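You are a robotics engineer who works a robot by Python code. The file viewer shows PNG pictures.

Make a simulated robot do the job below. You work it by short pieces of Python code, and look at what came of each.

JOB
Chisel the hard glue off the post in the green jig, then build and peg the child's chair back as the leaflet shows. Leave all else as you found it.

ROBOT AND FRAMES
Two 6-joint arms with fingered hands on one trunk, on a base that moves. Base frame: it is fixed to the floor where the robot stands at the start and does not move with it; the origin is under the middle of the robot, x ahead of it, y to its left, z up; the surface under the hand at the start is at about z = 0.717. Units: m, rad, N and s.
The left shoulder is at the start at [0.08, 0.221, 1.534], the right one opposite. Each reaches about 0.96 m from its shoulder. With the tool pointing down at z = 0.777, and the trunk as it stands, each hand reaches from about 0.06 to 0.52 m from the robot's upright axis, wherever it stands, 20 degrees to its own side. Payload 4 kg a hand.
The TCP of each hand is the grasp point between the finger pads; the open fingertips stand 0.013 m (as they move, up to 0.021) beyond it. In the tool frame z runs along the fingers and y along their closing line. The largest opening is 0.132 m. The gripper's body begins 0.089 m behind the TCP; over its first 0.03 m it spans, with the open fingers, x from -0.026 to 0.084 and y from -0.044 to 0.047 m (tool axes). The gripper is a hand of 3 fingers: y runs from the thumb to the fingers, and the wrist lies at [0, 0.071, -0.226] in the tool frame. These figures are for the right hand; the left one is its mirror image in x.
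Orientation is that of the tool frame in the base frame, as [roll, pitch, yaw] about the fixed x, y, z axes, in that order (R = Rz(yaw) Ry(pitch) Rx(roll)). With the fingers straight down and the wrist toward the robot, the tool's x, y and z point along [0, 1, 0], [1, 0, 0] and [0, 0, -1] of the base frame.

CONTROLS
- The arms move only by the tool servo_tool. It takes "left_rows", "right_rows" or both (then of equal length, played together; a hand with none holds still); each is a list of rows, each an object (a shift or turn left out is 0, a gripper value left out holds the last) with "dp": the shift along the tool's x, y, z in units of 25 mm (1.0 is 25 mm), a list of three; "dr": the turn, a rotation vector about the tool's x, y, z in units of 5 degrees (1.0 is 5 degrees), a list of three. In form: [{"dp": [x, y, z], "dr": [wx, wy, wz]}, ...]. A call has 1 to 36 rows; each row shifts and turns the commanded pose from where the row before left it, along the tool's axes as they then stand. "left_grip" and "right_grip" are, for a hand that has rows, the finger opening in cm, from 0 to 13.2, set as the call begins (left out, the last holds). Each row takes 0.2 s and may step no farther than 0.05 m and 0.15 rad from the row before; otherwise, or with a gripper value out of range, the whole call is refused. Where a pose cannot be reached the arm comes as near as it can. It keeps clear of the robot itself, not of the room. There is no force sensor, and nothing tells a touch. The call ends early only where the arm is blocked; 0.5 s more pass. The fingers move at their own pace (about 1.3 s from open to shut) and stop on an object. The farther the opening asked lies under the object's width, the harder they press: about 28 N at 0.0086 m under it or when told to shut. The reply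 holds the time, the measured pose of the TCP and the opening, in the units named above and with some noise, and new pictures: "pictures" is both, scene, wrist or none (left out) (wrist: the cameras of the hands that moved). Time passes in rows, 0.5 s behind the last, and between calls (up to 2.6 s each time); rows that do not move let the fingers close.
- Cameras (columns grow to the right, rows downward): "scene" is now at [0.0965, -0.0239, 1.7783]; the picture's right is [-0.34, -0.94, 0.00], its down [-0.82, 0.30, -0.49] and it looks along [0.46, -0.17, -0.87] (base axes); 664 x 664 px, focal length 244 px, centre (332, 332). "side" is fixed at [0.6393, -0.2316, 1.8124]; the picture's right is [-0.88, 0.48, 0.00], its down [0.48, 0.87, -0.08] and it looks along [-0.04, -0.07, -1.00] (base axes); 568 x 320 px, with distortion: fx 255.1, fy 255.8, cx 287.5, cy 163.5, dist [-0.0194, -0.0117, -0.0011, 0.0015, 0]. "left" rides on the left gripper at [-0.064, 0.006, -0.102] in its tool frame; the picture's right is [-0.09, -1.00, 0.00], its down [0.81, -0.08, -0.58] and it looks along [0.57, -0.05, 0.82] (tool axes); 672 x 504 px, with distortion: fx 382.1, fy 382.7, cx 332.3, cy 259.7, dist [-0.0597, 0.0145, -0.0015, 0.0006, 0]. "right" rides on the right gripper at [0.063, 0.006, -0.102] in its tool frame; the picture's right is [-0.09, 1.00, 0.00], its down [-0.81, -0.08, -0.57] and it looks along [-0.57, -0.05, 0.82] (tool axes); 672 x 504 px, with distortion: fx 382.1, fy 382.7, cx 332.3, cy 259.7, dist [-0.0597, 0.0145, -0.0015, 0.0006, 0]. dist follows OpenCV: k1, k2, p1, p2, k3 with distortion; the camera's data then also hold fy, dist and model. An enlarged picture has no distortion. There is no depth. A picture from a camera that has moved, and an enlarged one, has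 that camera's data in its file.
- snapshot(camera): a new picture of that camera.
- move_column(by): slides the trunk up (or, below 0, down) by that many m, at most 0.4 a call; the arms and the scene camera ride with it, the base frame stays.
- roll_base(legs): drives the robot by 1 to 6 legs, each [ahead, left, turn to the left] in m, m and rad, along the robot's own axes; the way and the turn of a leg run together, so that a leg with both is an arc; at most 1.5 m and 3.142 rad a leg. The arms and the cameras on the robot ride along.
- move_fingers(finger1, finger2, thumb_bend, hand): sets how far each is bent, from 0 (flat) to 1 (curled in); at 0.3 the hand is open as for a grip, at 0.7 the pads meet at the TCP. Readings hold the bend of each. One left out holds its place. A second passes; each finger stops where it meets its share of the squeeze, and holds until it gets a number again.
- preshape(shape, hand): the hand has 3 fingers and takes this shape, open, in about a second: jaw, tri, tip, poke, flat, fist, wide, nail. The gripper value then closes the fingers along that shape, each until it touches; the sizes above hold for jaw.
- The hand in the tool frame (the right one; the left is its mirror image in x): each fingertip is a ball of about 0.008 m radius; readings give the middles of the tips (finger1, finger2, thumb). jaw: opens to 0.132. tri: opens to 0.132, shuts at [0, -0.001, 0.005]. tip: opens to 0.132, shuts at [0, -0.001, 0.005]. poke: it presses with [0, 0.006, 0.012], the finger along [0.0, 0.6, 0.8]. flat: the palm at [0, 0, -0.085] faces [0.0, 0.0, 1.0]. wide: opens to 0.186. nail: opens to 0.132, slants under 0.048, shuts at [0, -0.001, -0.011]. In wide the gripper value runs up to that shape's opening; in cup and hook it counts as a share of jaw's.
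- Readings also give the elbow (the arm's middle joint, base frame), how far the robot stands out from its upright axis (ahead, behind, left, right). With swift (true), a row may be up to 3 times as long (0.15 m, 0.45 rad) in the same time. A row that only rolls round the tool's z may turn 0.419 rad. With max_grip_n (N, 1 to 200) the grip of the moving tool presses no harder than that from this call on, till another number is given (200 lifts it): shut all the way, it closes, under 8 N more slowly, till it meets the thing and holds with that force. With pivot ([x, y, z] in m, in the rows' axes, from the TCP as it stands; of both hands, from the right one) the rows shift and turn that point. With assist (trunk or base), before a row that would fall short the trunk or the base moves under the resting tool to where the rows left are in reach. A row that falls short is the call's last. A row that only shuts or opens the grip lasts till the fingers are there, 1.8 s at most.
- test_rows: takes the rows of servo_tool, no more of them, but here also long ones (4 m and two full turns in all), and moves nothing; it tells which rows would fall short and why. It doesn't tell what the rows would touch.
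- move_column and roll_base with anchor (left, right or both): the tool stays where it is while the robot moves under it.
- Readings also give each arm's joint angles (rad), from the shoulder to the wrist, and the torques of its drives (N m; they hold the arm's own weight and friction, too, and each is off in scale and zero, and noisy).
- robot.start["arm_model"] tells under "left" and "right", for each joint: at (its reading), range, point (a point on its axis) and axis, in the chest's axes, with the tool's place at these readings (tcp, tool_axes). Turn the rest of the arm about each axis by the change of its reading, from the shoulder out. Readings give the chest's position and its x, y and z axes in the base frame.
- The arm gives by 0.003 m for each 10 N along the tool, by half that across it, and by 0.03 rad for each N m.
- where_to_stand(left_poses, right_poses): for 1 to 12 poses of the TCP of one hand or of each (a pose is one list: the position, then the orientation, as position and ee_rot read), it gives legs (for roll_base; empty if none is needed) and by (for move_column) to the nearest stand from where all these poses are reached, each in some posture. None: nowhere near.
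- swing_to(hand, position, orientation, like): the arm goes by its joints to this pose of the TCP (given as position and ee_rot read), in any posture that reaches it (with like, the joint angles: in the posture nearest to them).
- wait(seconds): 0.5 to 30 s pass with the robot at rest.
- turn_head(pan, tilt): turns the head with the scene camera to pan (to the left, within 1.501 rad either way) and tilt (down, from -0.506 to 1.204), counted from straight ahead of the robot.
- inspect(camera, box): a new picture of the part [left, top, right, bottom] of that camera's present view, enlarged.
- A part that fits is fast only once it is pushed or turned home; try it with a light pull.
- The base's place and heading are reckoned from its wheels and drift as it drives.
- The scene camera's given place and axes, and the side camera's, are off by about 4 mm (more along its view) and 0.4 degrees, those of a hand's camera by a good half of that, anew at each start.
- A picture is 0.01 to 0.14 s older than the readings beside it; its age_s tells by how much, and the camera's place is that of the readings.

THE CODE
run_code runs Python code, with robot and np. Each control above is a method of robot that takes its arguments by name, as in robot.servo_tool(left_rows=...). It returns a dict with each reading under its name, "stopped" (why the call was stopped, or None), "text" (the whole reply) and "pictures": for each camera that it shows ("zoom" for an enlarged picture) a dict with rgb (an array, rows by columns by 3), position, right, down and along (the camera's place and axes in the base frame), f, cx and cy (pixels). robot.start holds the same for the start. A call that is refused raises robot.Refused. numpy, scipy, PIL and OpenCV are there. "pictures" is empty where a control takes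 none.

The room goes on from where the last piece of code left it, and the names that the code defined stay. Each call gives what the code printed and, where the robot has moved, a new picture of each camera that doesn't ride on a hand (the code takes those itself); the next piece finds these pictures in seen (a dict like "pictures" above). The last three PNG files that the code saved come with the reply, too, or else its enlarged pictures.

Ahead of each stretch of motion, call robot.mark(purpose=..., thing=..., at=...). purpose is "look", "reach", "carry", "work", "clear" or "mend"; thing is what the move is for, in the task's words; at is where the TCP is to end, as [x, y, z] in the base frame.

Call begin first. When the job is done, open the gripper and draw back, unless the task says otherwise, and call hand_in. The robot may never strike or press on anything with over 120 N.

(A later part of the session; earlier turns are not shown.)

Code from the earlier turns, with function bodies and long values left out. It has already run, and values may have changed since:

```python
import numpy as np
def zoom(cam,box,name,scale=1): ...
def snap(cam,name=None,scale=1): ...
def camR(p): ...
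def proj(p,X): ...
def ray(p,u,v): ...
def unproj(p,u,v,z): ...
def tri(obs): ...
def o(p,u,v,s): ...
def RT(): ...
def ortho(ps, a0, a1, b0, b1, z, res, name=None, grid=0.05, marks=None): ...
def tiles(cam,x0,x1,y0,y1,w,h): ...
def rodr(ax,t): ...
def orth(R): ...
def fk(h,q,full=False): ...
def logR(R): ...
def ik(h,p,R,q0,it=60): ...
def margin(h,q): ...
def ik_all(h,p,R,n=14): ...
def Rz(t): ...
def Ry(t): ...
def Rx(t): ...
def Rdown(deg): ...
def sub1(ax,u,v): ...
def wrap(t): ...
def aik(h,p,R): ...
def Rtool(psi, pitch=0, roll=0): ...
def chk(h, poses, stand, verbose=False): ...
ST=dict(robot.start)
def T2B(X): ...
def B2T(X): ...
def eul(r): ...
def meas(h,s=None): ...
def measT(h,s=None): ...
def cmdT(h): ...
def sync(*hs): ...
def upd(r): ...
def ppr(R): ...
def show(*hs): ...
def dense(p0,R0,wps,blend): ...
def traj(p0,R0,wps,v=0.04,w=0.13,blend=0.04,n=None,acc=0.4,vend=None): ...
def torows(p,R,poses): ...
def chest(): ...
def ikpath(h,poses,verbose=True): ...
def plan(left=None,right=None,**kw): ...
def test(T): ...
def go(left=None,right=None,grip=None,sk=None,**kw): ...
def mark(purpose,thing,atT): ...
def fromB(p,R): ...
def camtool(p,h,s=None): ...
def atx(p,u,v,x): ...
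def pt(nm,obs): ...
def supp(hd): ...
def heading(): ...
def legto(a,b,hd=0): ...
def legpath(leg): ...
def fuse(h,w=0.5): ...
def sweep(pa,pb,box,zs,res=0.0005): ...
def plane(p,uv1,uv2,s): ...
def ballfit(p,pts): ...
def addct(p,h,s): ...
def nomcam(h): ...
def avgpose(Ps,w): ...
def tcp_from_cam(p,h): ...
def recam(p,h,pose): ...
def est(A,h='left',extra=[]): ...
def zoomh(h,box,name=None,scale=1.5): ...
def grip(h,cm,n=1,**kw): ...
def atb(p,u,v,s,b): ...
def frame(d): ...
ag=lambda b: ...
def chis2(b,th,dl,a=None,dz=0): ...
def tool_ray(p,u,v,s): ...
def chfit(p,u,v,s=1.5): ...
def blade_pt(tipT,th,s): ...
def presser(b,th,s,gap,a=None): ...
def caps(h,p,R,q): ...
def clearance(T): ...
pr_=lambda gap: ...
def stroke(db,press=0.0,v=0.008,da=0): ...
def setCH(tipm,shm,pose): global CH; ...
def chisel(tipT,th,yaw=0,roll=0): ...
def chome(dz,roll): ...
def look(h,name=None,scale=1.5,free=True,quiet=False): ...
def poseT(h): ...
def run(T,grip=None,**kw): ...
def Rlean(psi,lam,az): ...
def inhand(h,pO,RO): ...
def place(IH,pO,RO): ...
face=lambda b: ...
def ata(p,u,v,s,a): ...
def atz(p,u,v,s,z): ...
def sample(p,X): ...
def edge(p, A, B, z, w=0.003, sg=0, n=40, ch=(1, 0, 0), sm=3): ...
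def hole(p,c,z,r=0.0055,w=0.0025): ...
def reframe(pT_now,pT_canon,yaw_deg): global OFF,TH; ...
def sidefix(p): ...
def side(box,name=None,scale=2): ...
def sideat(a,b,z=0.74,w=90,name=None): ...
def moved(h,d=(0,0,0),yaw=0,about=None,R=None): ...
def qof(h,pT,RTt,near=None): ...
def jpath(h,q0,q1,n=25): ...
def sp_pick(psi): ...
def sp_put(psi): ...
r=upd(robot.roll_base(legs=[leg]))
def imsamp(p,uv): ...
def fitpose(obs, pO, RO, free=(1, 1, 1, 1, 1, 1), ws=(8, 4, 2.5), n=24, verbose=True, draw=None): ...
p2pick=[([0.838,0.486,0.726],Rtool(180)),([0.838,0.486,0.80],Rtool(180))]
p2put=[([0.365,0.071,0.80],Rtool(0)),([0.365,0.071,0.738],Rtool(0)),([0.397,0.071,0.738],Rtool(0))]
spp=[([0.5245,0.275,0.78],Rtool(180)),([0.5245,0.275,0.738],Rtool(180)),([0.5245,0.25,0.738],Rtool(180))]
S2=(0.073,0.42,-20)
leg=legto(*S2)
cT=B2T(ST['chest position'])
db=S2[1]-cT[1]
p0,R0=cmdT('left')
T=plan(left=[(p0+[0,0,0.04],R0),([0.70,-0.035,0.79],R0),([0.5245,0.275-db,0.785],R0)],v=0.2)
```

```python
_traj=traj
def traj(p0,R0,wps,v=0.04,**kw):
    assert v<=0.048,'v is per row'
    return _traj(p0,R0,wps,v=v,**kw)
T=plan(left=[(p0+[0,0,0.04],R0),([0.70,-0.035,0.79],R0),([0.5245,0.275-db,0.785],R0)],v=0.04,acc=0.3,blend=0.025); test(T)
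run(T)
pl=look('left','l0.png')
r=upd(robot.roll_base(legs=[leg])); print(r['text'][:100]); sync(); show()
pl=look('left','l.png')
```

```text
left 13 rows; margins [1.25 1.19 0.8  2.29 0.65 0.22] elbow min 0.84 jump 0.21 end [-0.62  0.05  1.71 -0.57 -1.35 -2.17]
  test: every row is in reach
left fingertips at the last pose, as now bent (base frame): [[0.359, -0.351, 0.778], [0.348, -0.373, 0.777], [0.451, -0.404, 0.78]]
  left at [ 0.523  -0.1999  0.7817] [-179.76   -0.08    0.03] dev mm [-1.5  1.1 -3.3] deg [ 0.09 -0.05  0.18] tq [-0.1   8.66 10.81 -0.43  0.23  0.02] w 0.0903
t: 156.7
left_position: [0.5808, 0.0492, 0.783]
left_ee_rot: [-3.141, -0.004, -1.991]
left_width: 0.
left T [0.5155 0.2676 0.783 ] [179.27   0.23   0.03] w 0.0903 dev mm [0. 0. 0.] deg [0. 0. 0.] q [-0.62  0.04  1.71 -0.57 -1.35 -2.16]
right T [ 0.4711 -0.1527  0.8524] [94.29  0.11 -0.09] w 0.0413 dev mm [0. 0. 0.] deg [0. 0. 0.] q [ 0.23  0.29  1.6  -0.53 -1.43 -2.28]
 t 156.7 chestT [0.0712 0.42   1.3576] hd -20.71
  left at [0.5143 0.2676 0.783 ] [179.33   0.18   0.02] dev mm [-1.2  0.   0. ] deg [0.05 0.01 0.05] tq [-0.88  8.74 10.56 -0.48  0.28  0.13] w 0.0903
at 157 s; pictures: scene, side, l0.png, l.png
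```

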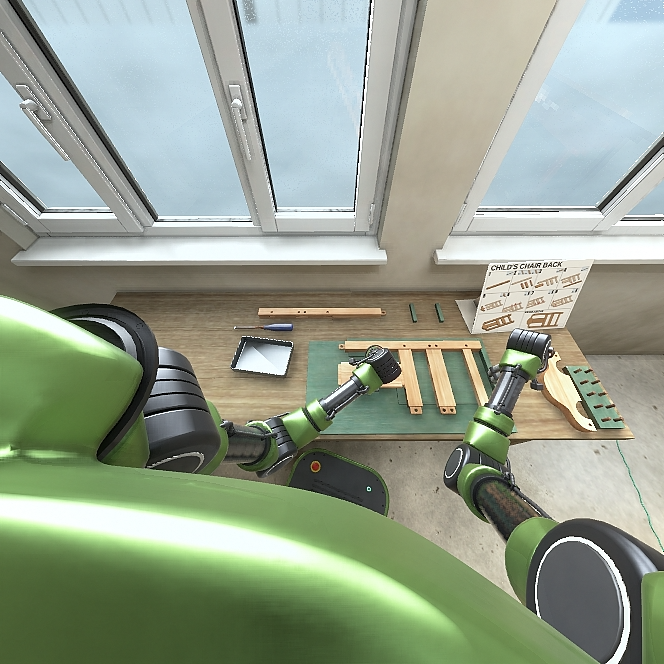

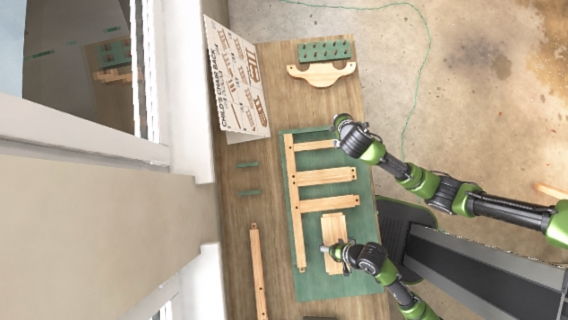

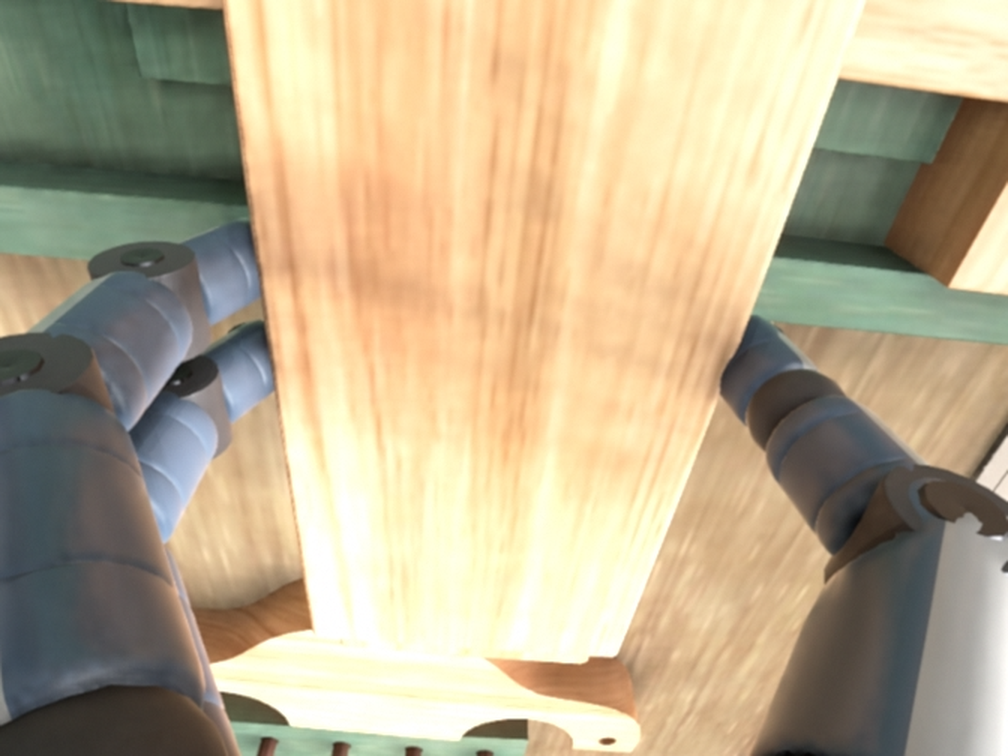

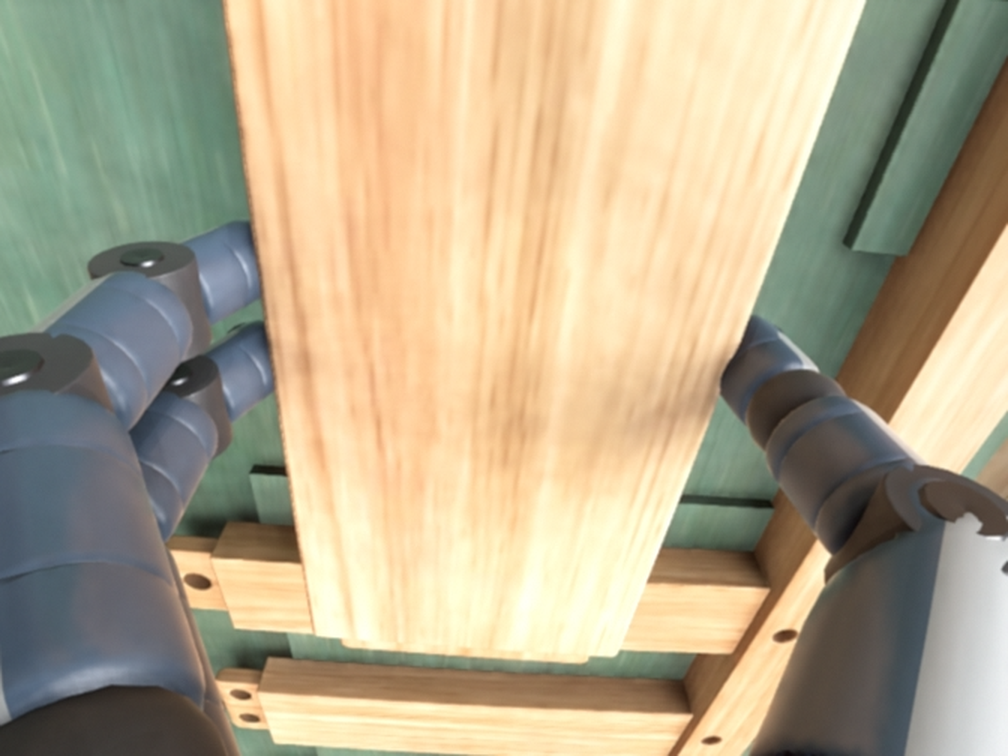

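```python
sd=sideat(0.52,0.17,0.75,130,'sd.png')
can={}
for nm,c,z in (('An',(0.3983,0.1223),0.737),('Af',(0.6517,0.1223),0.7485),('B1f',(0.6517,0.0206),0.7485)):
    can[nm]=(hole(sd,c,z)[0],z); print(nm,can[nm])
za=zoomh('left',[100,340,220,500],'z1.png'); zb=zoomh('left',[440,380,560,504],'z2.png')
print(atz(pl,197,581,1.5,0.737),atz(pl,785,636,1.5,0.7485),atz(pl,712,741,1.5,0.7485),atz(pl,240,694,1.5,0.737),atz(pl,250,718,1.5,0.737))
def tie(pairs,verbose=True):
    # pairs: (seen in the present frame, canonical), both (a,b)
    X=np.array([p[0][:2] for p in pairs],float); Y=np.array([p[1][:2] for p in pairs],float); xm,ym=X.mean(0),Y.mean(0)
    A=X-xm;B=Y-ym; yaw=np.degrees(np.arctan2((B[:,0]*A[:,1]-B[:,1]*A[:,0]).sum(),(A*B).sum()))
    res=A-B@Rz(np.radians(yaw))[:2,:2].T
    if verbose: print('shift mm',np.round((xm-ym)*1e3,1),'yaw',round(yaw,2),'res',np.round(res*1e3,1).tolist())
    return [*xm,0],[*ym,0],yaw
```

```text
An (array([0.3982, 0.1194]), 0.737)
Af (array([0.6522, 0.1221]), 0.7485)
B1f (array([0.6522, 0.0207]), 0.7485)
[0.3981 0.1141 0.737 ] [0.6513 0.1122 0.7485] [0.6511 0.0099 0.7485] [0.3976 0.0163 0.737 ] [ 0.3978 -0.0111  0.737 ]
at 157 s; pictures: sd.png, z1.png, z2.png
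```

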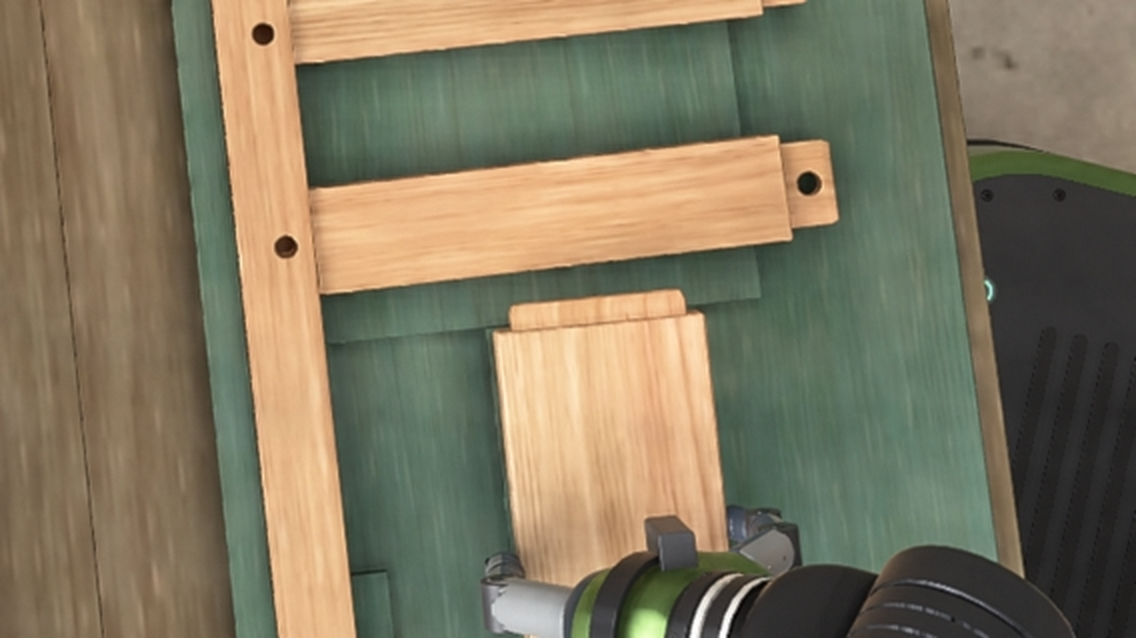

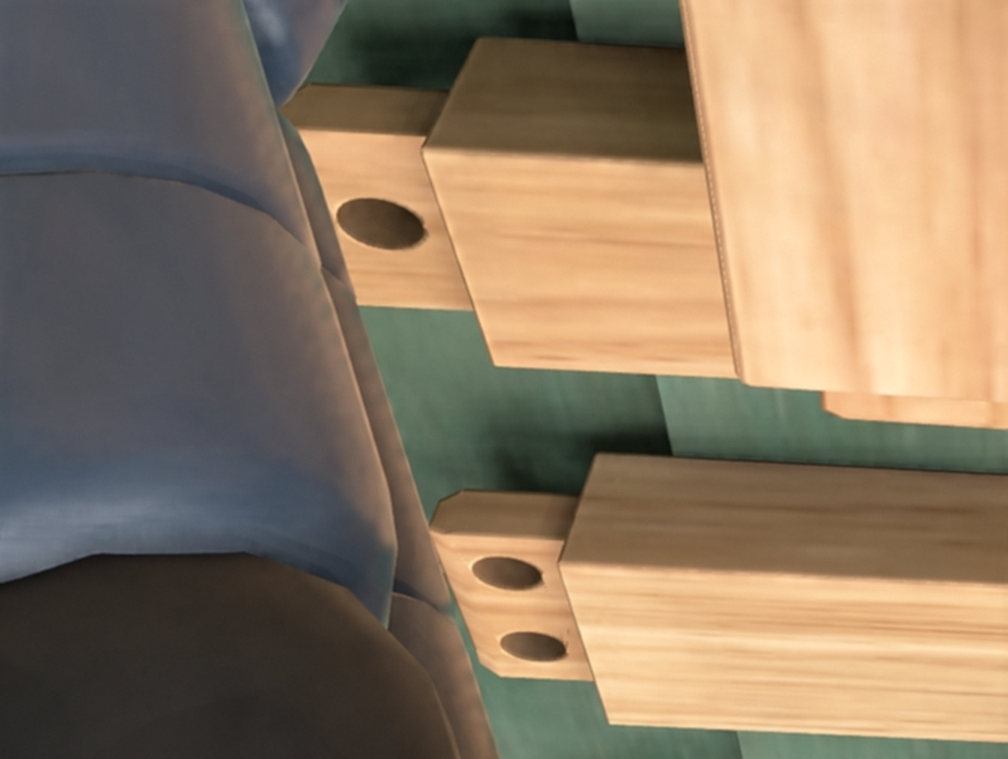

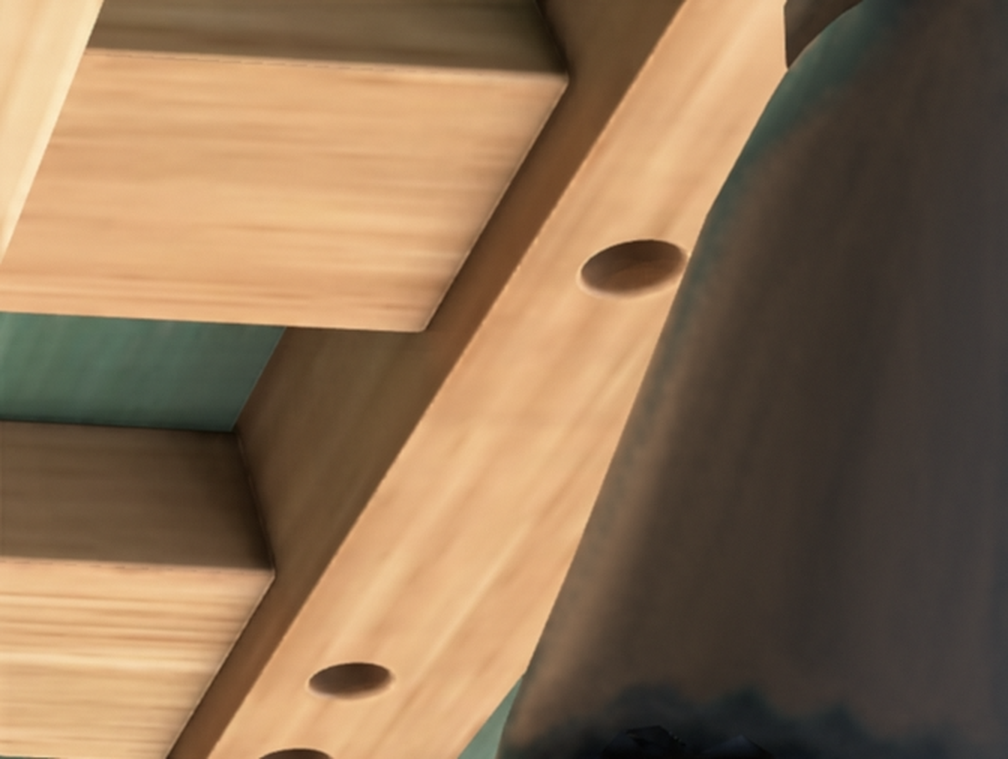

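```python
print('A',edge(sd,(0.415,0.096),(0.635,0.0975),0.743,w=0.004),edge(sd,(0.415,0.145),(0.635,0.147),0.743,w=0.004))
s2=sideat(0.52,-0.04,0.74,130)
print('B',edge(s2,(0.415,0.0367),(0.635,0.0367),0.743,w=0.003),edge(s2,(0.415,-0.023),(0.635,-0.023),0.743,w=0.003))
nb=[hole(s2,(0.3983,b),0.737)[0] for b in (0.0203,-0.0068)]; print(nb)
pairs=[(hole(za,(0.3981,0.1141),0.737)[0],can['An'][0]),(hole(zb,(0.6513,0.1122),0.7485)[0],(0.6519,0.1222)),(hole(zb,(0.6511,0.0099),0.7485)[0],(0.6519,0.0206)),(hole(za,(0.3976,0.0163),0.737)[0],nb[0]),(hole(za,(0.3978,-0.0111),0.737)[0],nb[1])]
print(pairs)
tt=tie(pairs)
zc=zoom('scene',[330,330,480,425],'z2.png',1.5)
print([atz(zc,*uv,1.5,z) for uv,z in ()])
```

```text
A (array([0.415 , 0.0944]), array([0.635 , 0.0969]), 0.64, 34) (array([0.415 , 0.1443]), array([0.635 , 0.1466]), 0.6, 31)
B (array([0.415 , 0.0366]), array([0.635 , 0.0366]), 0.02, 39) (array([ 0.415 , -0.0233]), array([ 0.635 , -0.0234]), -0.01, 39)
[array([0.3986, 0.0202]), array([ 0.3985, -0.0068])]
[(array([0.3982, 0.1135]), array([0.3982, 0.1194])), (array([0.6512, 0.1122]), (0.6519, 0.1222)), (array([0.6506, 0.0101]), (0.6519, 0.0206)), (array([0.3977, 0.0153]), array([0.3986, 0.0202])), (array([ 0.3975, -0.0115]), array([ 0.3985, -0.0068]))]
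shift mm [-0.8 -7.2] yaw -1.02 res [[-0.4, -0.5], [-1.0, -0.1], [0.1, -0.6], [0.5, 0.5], [0.9, 0.7]]
[]
at 157 s; pictures: z2.png
```

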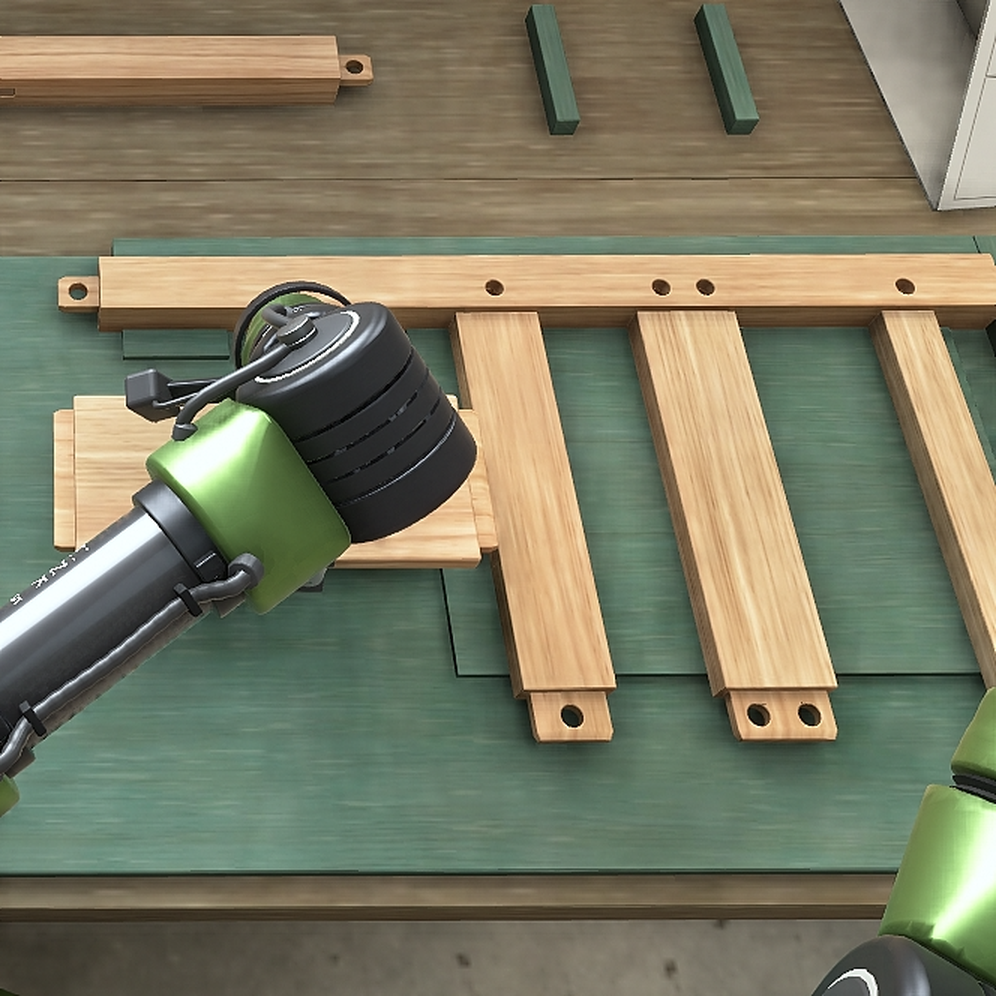

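```python
HBs=[0.1222,0.0206,-0.0065,-0.128]
now=[hole(zc,atz(zc,u,v,1.5,0.7485),0.7485)[0] for u,v in ((494,287),(661,287),(705,287),(905,286))]
now+=[hole(zc,atz(zc,78,291,1.5,0.7385),0.7385)[0]]+[hole(zc,atz(zc,u,v,1.5,0.7378),0.7378)[0] for u,v in ((572,716),(759,715),(810,715))]
print(np.round(now,4))
s3=sideat(0.62,0.33,0.74,110); ph=hole(s3,(0.6575,0.377),0.7385); print('post tenon hole',ph)
cn=[(0.6519,b) for b in HBs]+[ph[0],can['An'][0],nb[0],nb[1]]
tie(list(zip(now,cn)))
print(edge(zc,(0.6384,0.33),(0.6384,-0.18),0.7485,w=0.004),edge(zc,(0.6745,0.25),(0.6745,-0.18),0.7485,w=0.004))
print('hand: post front',edge(pl,(0.6384,0.02),(0.6384,0.15),0.7485,w=0.003),edge(pl,(0.6384,0.235),(0.6384,0.30),0.7485,w=0.003))
print('hand: B edge',edge(pl,(0.42,0.030),(0.63,0.027),0.743,w=0.005),edge(pl,(0.44,-0.030),(0.63,-0.033),0.743,w=0.005))
```

```text
[[ 0.6518  0.113 ]
 [ 0.6518  0.0118]
 [ 0.6517 -0.015 ]
 [ 0.6516 -0.1366]
 [ 0.6563  0.3651]
 [ 0.3989  0.1113]
 [ 0.399   0.0127]
 [ 0.3988 -0.0142]]
post tenon hole (array([0.6572, 0.3747]), 0.00586, 43)
shift mm [-0.  -8.5] yaw -0.09 res [[-0.1, -0.6], [-0.0, -0.2], [-0.1, 0.1], [-0.0, 0.0], [-1.4, -1.0], [0.6, 0.1], [0.5, 0.8], [0.5, 0.9]]
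(array([0.6394, 0.33  ]), array([ 0.6383, -0.18  ]), -90.12, 20) (array([0.6747, 0.25  ]), array([ 0.6745, -0.18  ]), -90.03, 37)
hand: post front (array([0.6371, 0.02  ]), array([0.6383, 0.15  ]), 89.49, 40) (array([0.639, 0.235]), array([0.6396, 0.3   ]), 89.47, 35)
hand: B edge (array([0.42 , 0.033]), array([0.63  , 0.0292]), -1.03, 38) (array([ 0.44  , -0.0279]), array([ 0.6301, -0.0297]), -0.53, 14)
at 157 s; pictures: 459_zoom.png
```

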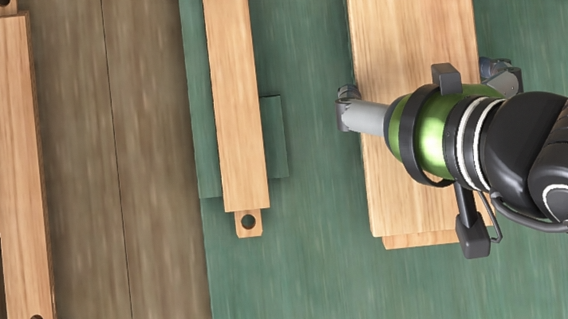

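```python
reframe([0.4993,0.045,0],[0.50,0.05,0],-0.5)
pl=look('left'); zl=zoomh('left',[195,380,435,470],'z1.png'); zl['wscale']=2
hs_=0.0472
segSp=[((-0.055,hs_,0),(0.08,hs_,0)),((-0.055,-hs_,0),(0.08,-hs_,0))]
segSz=[((0.107,0.0415,0),(0.107,0.046,0)),((0.107,-0.046,0),(0.107,-0.0415,0)),((0.118,-0.036,-0.002),(0.118,0.036,-0.002))]
pT,RTt=poseT('left')
PS,RS1=fitpose([(pl,segSp),(zl,segSz[:2])],pT+[0,0,0.002],Rz(-np.pi/2),draw=[None,'z1.png'])
sd=sideat(0.52,0.27,0.78,130,'sd.png')
segSs=[((0.03,hs_,0),(0.10,hs_,0)),((0.03,-hs_,0),(0.10,-hs_,0)),((0.107,-0.04,0),(0.107,0.04,0)),((-0.107,-0.0,0),(-0.107,0.044,0)),((-0.10,hs_,0),(-0.04,hs_,0))]
fitpose([(sd,segSs)],PS,RS1,free=(1,1,0,0,0,1),draw=['sd.png'])
print(pT,ppr(RTt))
```

```text
left at [0.5131 0.2727 0.783 ] [179.83   0.18   0.02] dev mm [-0.4  0.   0. ] deg [0.02 0.01 0.02] tq [-0.88  8.74 10.56 -0.48  0.28  0.13] w 0.0903
 fit [0.5137 0.2725 0.7852] rpy [  0.73  -0.95 -90.54] res [(24, 0.04, 0.06), (23, -0.06, 0.36), (24, 0.0, 0.0), (24, 0.0, 0.0)]
 fit [0.5163 0.2755 0.7852] rpy [  0.73  -0.95 -91.29] res [(24, 1.16, 1.16), (24, -0.53, 0.53), (24, 0.27, 0.36), (24, -0.46, 0.47), (24, 0.07, 0.31)]
[0.5132 0.2727 0.783 ] [179.8205   0.1877   0.0215]
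at 157 s; pictures: z1.png, sd.png
```

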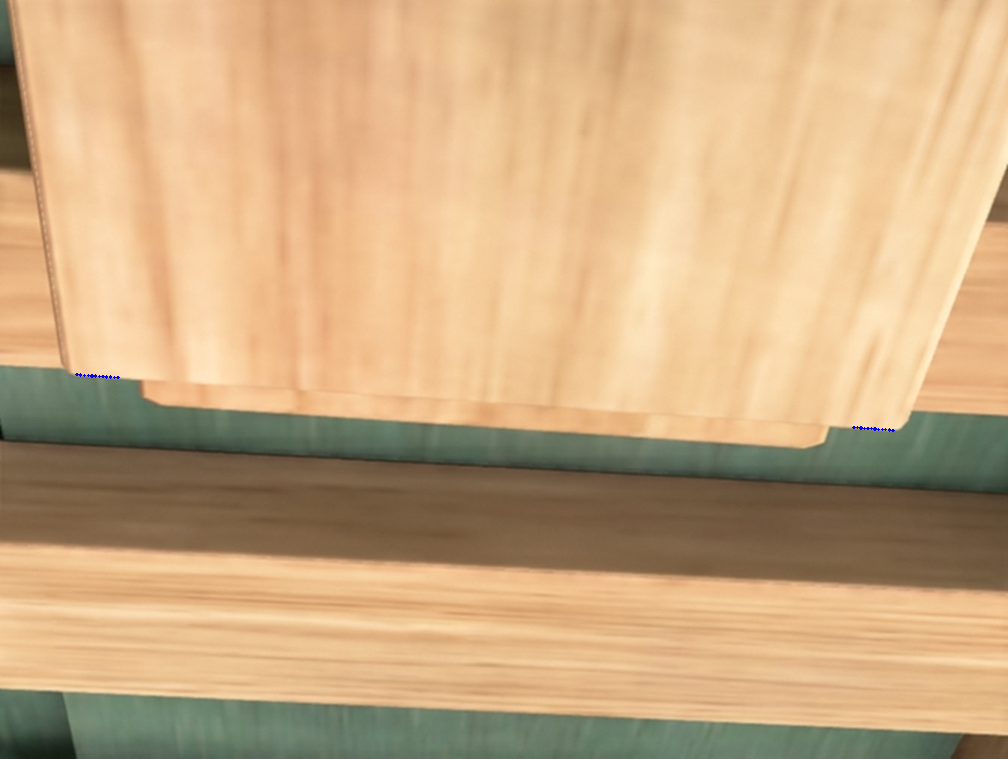

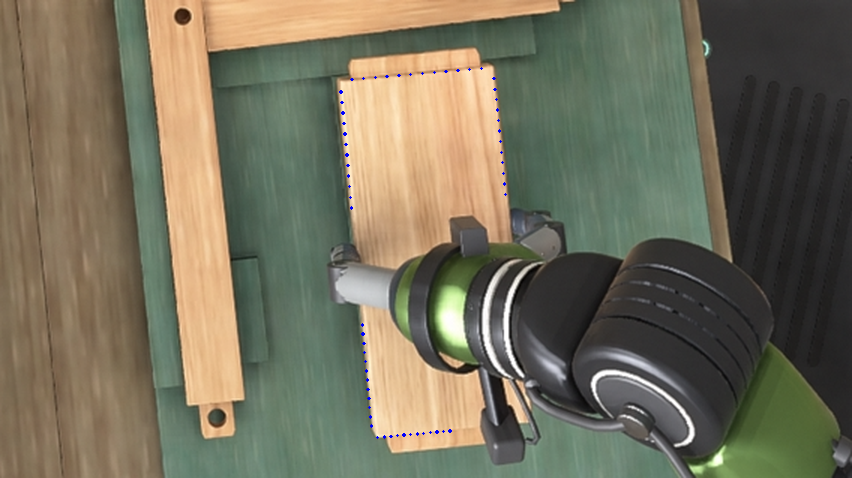

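```python
IHS=inhand('left',[0.5145,0.2740,0.7852],Rz(np.radians(-90.8))@Ry(np.radians(-0.95))@Rx(np.radians(0.73)))
tgS=place(IHS,[0.5247,0.2695,0.7402],Rz(-np.pi/2)); print(tgS[0],ppr(tgS[1]))
thb=np.array([0,-0.0365,0.004])
for psi,lam,az in ((90,18,90),(90,25,90),(90,25,70),(80,25,80),(90,30,60),(70,28,70)):
    Rr=Rlean(psi,lam,az); tp=lambda X:(np.array(X)-Rr@thb,Rr)
    T=plan(left=[(tgS[0]+[0,0.001,0.015],tgS[1]),tgS,(tgS[0]+[0,-0.016,0],tgS[1])],right=[tp([0.435,0.06,0.80]),tp([0.432,0.079,0.77]),tp([0.432,0.0873,0.7345])])
    print(psi,lam,az,'clear',clearance(T).min(),'wrist',np.round(tp([0.432,0.0873,0.7345])[0]+Rr@[0,0.071,-0.226],3),'finger',[np.round(tp([0.432,0.0873,0.7345])[0]+Rr@[x,0.0355,0.005],3).tolist() for x in(-.012,.012)]); ikpath('right',T['right'])
```

```text
[0.5234 0.2683 0.738 ] [-179.3892   -0.7701   -0.6982]
90 18 90 clear 0.034 wrist [0.432 0.118 0.986] finger [[0.444, 0.156, 0.756], [0.42, 0.156, 0.756]]
   right 10 rows; margins [1.65 1.13 0.71 2.34 0.26 0.73] elbow min 1.61 jump 0.08 end [-0.16 -0.02  1.71 -0.37 -1.61 -1.79]
90 25 90 clear 0.064 wrist [0.432 0.088 0.988] finger [[0.444, 0.153, 0.764], [0.42, 0.153, 0.764]]
   right 10 rows; margins [1.65 1.15 0.74 2.34 0.23 0.73] elbow min 1.61 jump 0.07 end [-0.08 -0.01  1.7  -0.25 -1.62 -1.86]
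90 25 70 clear 0.067 wrist [0.396 0.095 0.986] finger [[0.442, 0.153, 0.764], [0.418, 0.154, 0.76]]
   right 10 rows; margins [1.64 1.05 0.64 2.35 0.36 0.73] elbow min 1.61 jump 0.08 end [-0.07 -0.1   1.79 -0.24 -1.48 -1.8 ]
80 25 80 clear 0.064 wrist [0.432 0.088 0.988] finger [[0.455, 0.15, 0.764], [0.432, 0.154, 0.764]]
   right 10 rows; margins [1.65 1.15 0.74 2.34 0.19 0.74] elbow min 1.61 jump 0.09 end [-0.08 -0.01  1.7  -0.26 -1.67 -1.69]
90 30 60 clear 0.086 wrist [0.368 0.084 0.98 ] finger [[0.44, 0.152, 0.768], [0.416, 0.153, 0.762]]
   right 10 rows; margins [1.64 0.99 0.6  2.35 0.43 0.73] elbow min 1.62 jump 0.08 end [-0.02 -0.17  1.84 -0.16 -1.37 -1.8 ]
70 28 70 clear 0.076 wrist [0.428 0.075 0.988] finger [[0.465, 0.143, 0.767], [0.443, 0.152, 0.767]]
   right 10 rows; margins [1.65 1.14 0.74 2.34 0.15 0.75] elbow min 1.60 jump 0.12 end [-0.05 -0.01  1.7  -0.21 -1.7  -1.55]
at 157 s; pictures: none, as the robot has not moved
```

```python
Rr=Rlean(90,22,75); tp=lambda X:(np.array(X)-Rr@thb,Rr)
mark('carry','splat',tgS[0])
go(left=[(tgS[0]+[0,0.001,0.015],tgS[1]),tgS],right=[tp([0.435,0.05,0.79]),tp([0.432,0.079,0.760])],grip={'right':5.5},v=0.035,acc=0.3)
pl=look('left','l.png',free=False); pr=look('right','r.png'); print(ST['right_fingertips'])
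zl=zoomh('left',[195,380,435,470],'z1.png'); zl['wscale']=2
pT,RTt=poseT('left')
PS,RS1=fitpose([(pl,segSp),(zl,segSz[:2])],pT+RTt@IHS[0],RTt@IHS[1])
```

```text
left at [0.5227 0.2658 0.7365] [-179.32   -0.67   -0.55] dev mm [-0.7 -2.4 -1.6] deg [-0.1  -0.15  0.06] tq [-0.26  7.9  10.63 -0.51  0.13  0.08] w 0.0903
  right at [0.4287 0.1082 0.7768] [ 89.01  -5.61 -21.36] dev mm [-2.2 -3.4 -0.1] deg [ 0.04 -0.05  0.06] tq [ 0.39  7.65  7.98 -0.08  0.26  0.08] w 0.0546
[[0.0122, 0.0349, 0.0041], [-0.0126, 0.0353, 0.0049], [-0.0001, -0.0375, 0.004]]
 fit [0.5229 0.2655 0.7392] rpy [  0.01   0.17 -89.6 ] res [(24, -0.01, 0.09), (24, -0.06, 0.2), (24, -0.0, 0.0), (24, 0.0, 0.0)]
at 160 s; pictures: scene, side, l.png, r.png, z1.png
```

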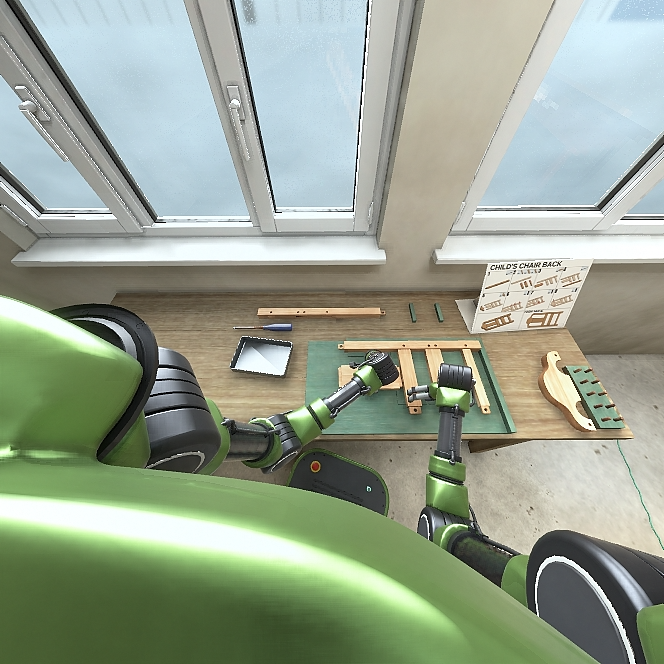

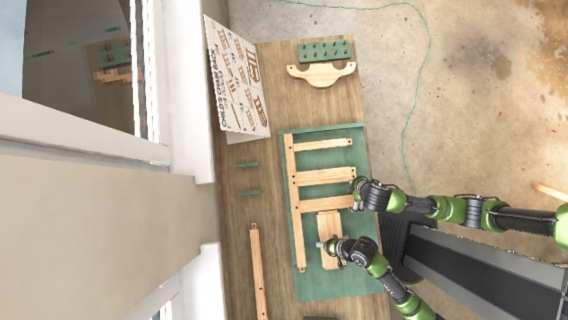

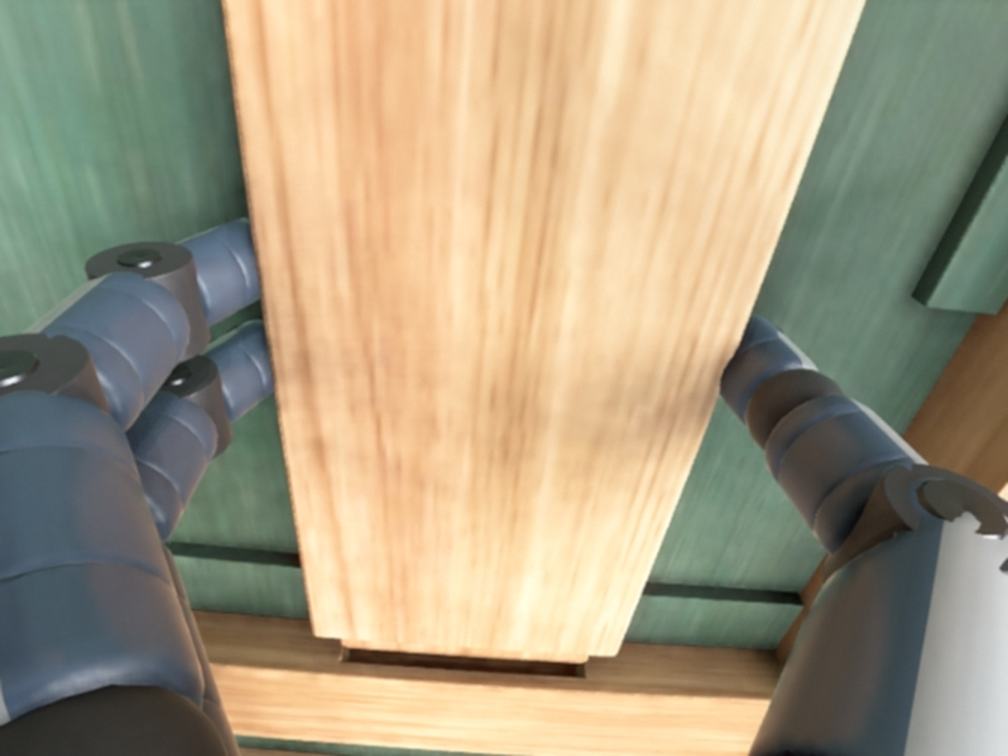

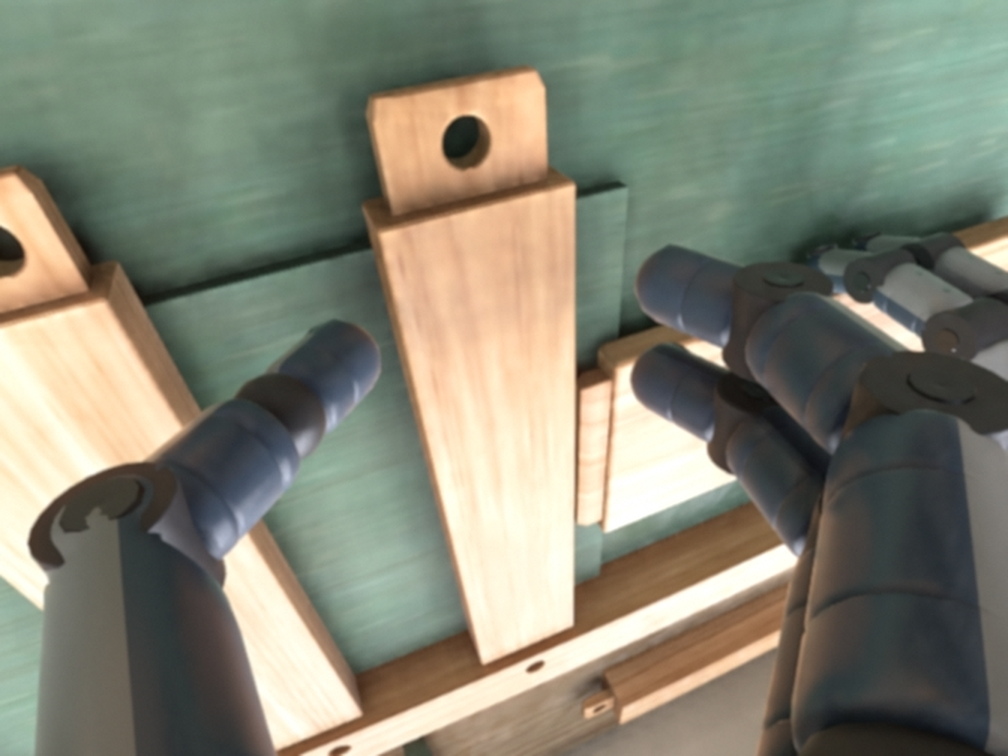

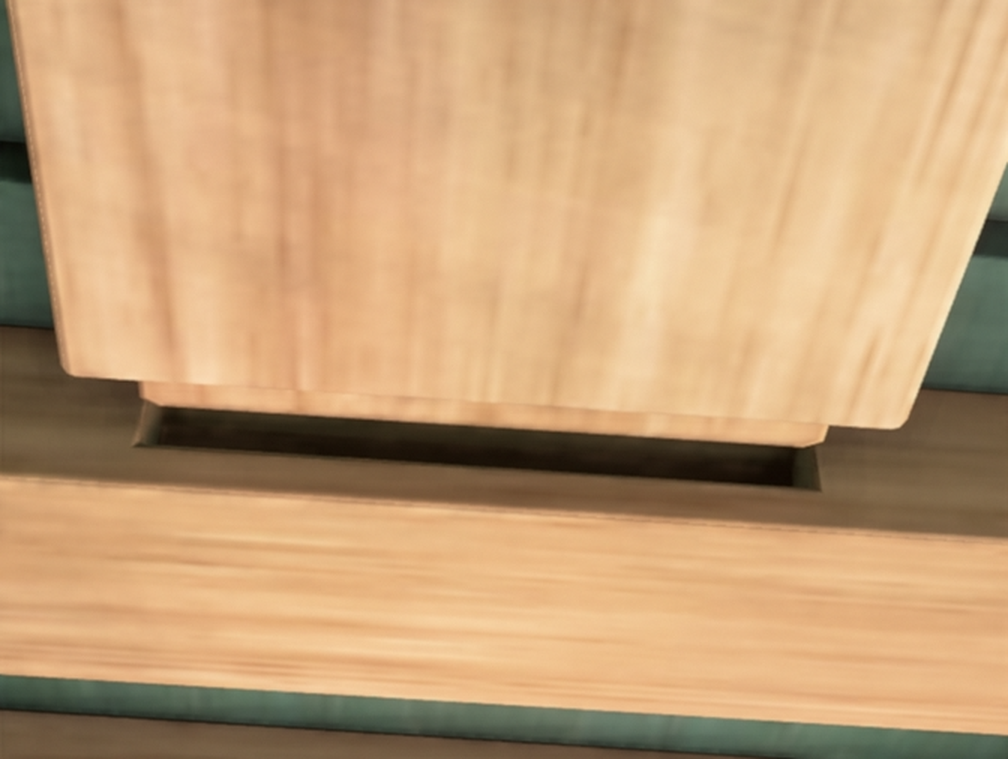

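```python
sd=sideat(0.52,0.20,0.745,120,'sd.png')
print('A',edge(sd,(0.47,0.095),(0.635,0.097),0.743,w=0.003),edge(sd,(0.575,0.146),(0.635,0.147),0.743,w=0.003))
ortho([sd],0.45,0.60,0.12,0.26,0.7392,0.00018,'or.png',grid=0.01)
print('splat near',edge(sd,(0.4775,0.165),(0.4775,0.22),0.7392,w=0.004),'far',edge(sd,(0.572,0.165),(0.572,0.24),0.7392,w=0.004),edge(sd,(0.572,0.30),(0.572,0.37),0.7392,w=0.004))
print('shoulder',edge(sd,(0.48,0.161),(0.57,0.161),0.7392,w=0.004))
for bf in (0.1455,0.1435):
    print(bf,'rail top',atb(zl,480,503,1.5,bf),'mortise chamfer corners',atb(zl,132,446,1.5,bf),atb(zl,822,491,1.5,bf),'inner',atb(zl,152,444,1.5,bf-0.002),atb(zl,797,486,1.5,bf-0.002))
    print('   tenon',atb(zl,141,398,1.5,bf+0.0055),atb(zl,827,441,1.5,bf+0.0055),atb(zl,160,406,1.5,bf+0.0035),atb(zl,805,447,1.5,bf+0.0035))
print('right cam: A',edge(pr,(0.415,0.0945),(0.55,0.096),0.743,w=0.004),edge(pr,(0.415,0.1443),(0.47,0.145),0.743,w=0.004),hole(pr,(0.3982,0.1194),0.7378,w=0.004))
pT,RTt=poseT('right'); print('thumb',pT+RTt@np.array(ST['right_fingertips'][2]))
```

```text
A (array([0.47 , 0.095]), array([0.635 , 0.0968]), 0.61, 32) (array([0.575, 0.146]), array([0.635 , 0.1466]), 0.63, 36)
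splat near (array([0.4771, 0.165 ]), array([0.4767, 0.22  ]), 90.38, 35) far (array([0.573, 0.165]), array([0.573, 0.24 ]), 89.97, 25) (array([0.5717, 0.3   ]), array([0.5755, 0.37  ]), 86.83, 40)
shoulder (array([0.48  , 0.1624]), array([0.57 , 0.163]), 0.4, 29)
0.1455 rail top [0.5239 0.1455 0.7432] mortise chamfer corners [0.4833 0.1455 0.7393] [0.5642 0.1455 0.7392] inner [0.4852 0.1435 0.7377] [0.5618 0.1435 0.7376]
   tenon [0.484  0.151  0.7366] [0.5641 0.151  0.7362] [0.486  0.149  0.7362] [0.5619 0.149  0.7359]
0.1435 rail top [0.524  0.1435 0.7422] mortise chamfer corners [0.4829 0.1435 0.7381] [0.5647 0.1435 0.738 ] inner [0.4848 0.1415 0.7366] [0.5622 0.1415 0.7365]
   tenon [0.4836 0.149  0.7354] [0.5646 0.149  0.735 ] [0.4856 0.147  0.7351] [0.5624 0.147  0.7347]
right cam: A (array([0.415 , 0.0927]), array([0.55  , 0.0941]), 0.57, 40) (array([0.415 , 0.1422]), array([0.47 , 0.143]), 0.81, 40) (array([0.3967, 0.1172]), 0.00586, 47)
thumb [0.4303 0.0752 0.7595]
at 160 s; pictures: sd.png, or.png
```

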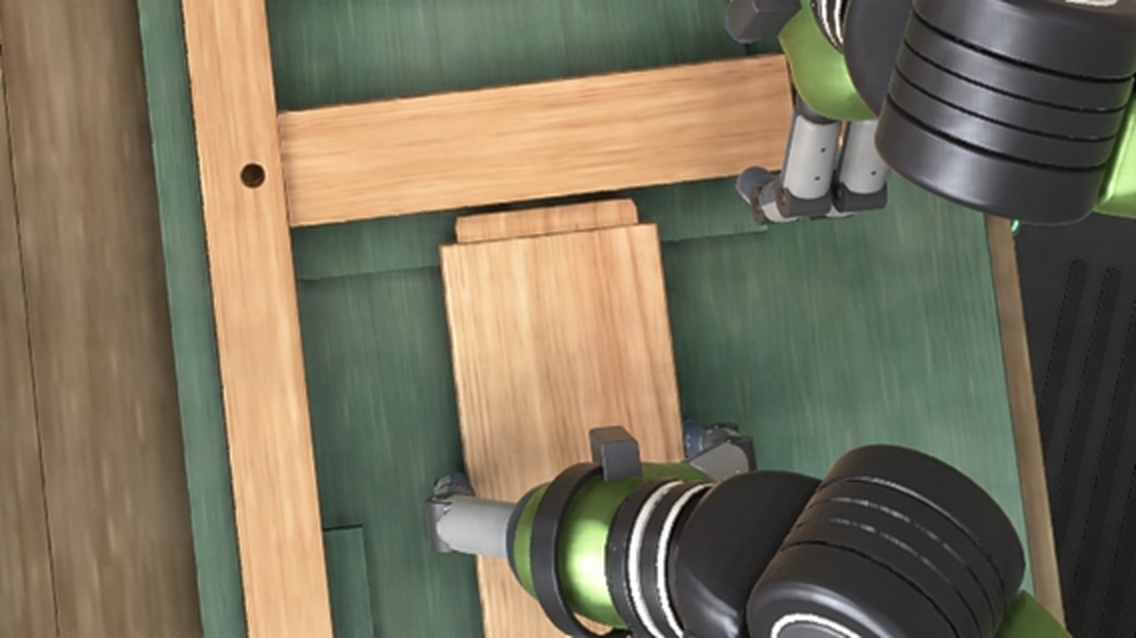

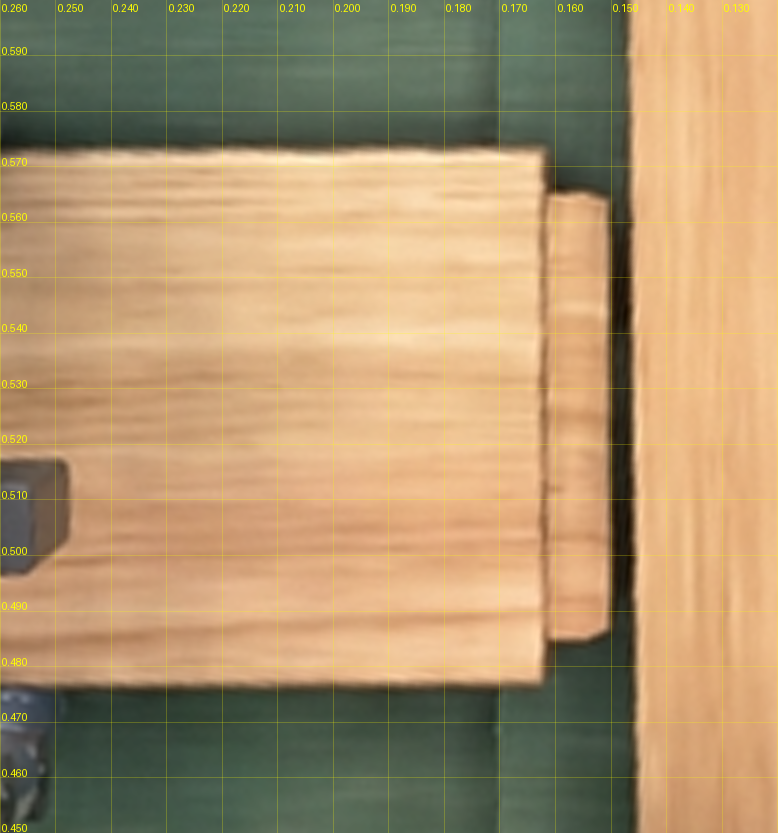

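```python
pT,RTt=poseT('right'); cT_=B2T(pr['position'])
d=np.array([0,0.079-0.0752,0.7345-0.7595])
for uv in ((335,321),(310,330),(270,372),(240,393),(205,413),(160,450),(130,462),(60,495),(30,545),(45,600),(37,750)):
    X=atz(pr,*uv,1.5,0.70); dd=X-cT_; t=((pT-cT_)@RTt[:,0])/(dd@RTt[:,0]); Y=cT_+t*dd
    print(uv,np.round(RTt.T@(Y-pT),4),np.round(Y+d,4))
```

```text
(335, 321) [ 0.     -0.0426  0.0248] [0.4323 0.0818 0.7134]
(310, 330) [-0.     -0.0481  0.0211] [0.4321 0.0754 0.7148]
(270, 372) [-0.     -0.0522  0.003 ] [0.4304 0.065  0.7301]
(240, 393) [ 0.     -0.0563 -0.0044] [0.4297 0.0585 0.7355]
(205, 413) [-0.     -0.0614 -0.0107] [0.4292 0.0515 0.7395]
(160, 450) [-0.     -0.0656 -0.0217] [0.4282 0.0435 0.7481]
(130, 462) [ 0.     -0.0701 -0.0246] [0.428  0.0382 0.7492]
(60, 495) [-0.     -0.0793 -0.0325] [0.4275 0.0269 0.7532]
(30, 545) [-0.     -0.0771 -0.0438] [0.4263 0.0249 0.7644]
(45, 600) [ 0.     -0.0671 -0.0543] [0.4251 0.0303 0.7778]
(37, 750) [-0.     -0.0543 -0.0746] [0.4229 0.0349 0.8013]
at 160 s; pictures: none, as the robot has not moved
```

```python
mark('work','rail with the splat mortise',cmdT('right')[0]+[0,0.0106,-0.025])
pT,RTt=poseT('right'); th0=pT+RTt@np.array([0,-0.037,0.004]); print(th0)
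dR=lambda X: moved('right',np.array(X)-th0)
pL,RL=poseT('left')
go(right=[dR([0.431,0.0785,0.7400]),dR([0.431,0.081,0.7350]),dR([0.431,0.0858,0.7350])],left=[moved('left',(0,0,0),yaw=-0.35,about=cmdT('left')[0]+[0,-0.115,0])],v=0.008,blend=0.004)
pr=look('right','r.png',free=False)
sd=sideat(0.52,0.20,0.745,120,'sd.png')
print('A',edge(sd,(0.46,0.097),(0.635,0.097),0.743,w=0.003),edge(sd,(0.575,0.1467),(0.635,0.1467),0.743,w=0.003))
print('right cam: A',edge(pr,(0.445,0.095),(0.55,0.095),0.743,w=0.004),edge(pr,(0.415,0.1443),(0.47,0.145),0.743,w=0.004),hole(pr,(0.3967,0.1197),0.7378,w=0.004))
print('splat near',edge(sd,(0.4775,0.165),(0.4775,0.22),0.7392,w=0.004),'shoulder',edge(sd,(0.48,0.162),(0.57,0.162),0.7392,w=0.004))
```

```text
[0.4302 0.0757 0.7597]
  right at [0.4316 0.1184 0.7512] [ 88.98  -5.59 -21.35] dev mm [ 1.7 -0.4 -0.9] deg [-0.    0.02 -0.03] tq [0.04 7.67 7.7  0.01 0.17 0.14] w 0.0549
A (array([0.46  , 0.0977]), array([0.635, 0.097]), -0.22, 40) (array([0.575 , 0.1471]), array([0.635 , 0.1467]), -0.32, 36)
right cam: A (array([0.445 , 0.0937]), array([0.55  , 0.0933]), -0.26, 40) (array([0.415, 0.143]), array([0.47 , 0.143]), -0.08, 40) (array([0.3973, 0.1185]), 0.00583, 47)
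splat near (array([0.4783, 0.165 ]), array([0.4782, 0.22  ]), 90.12, 37) shoulder (array([0.48  , 0.1623]), array([0.57  , 0.1622]), -0.06, 29)
at 162 s; pictures: scene, side, r.png, sd.png
```

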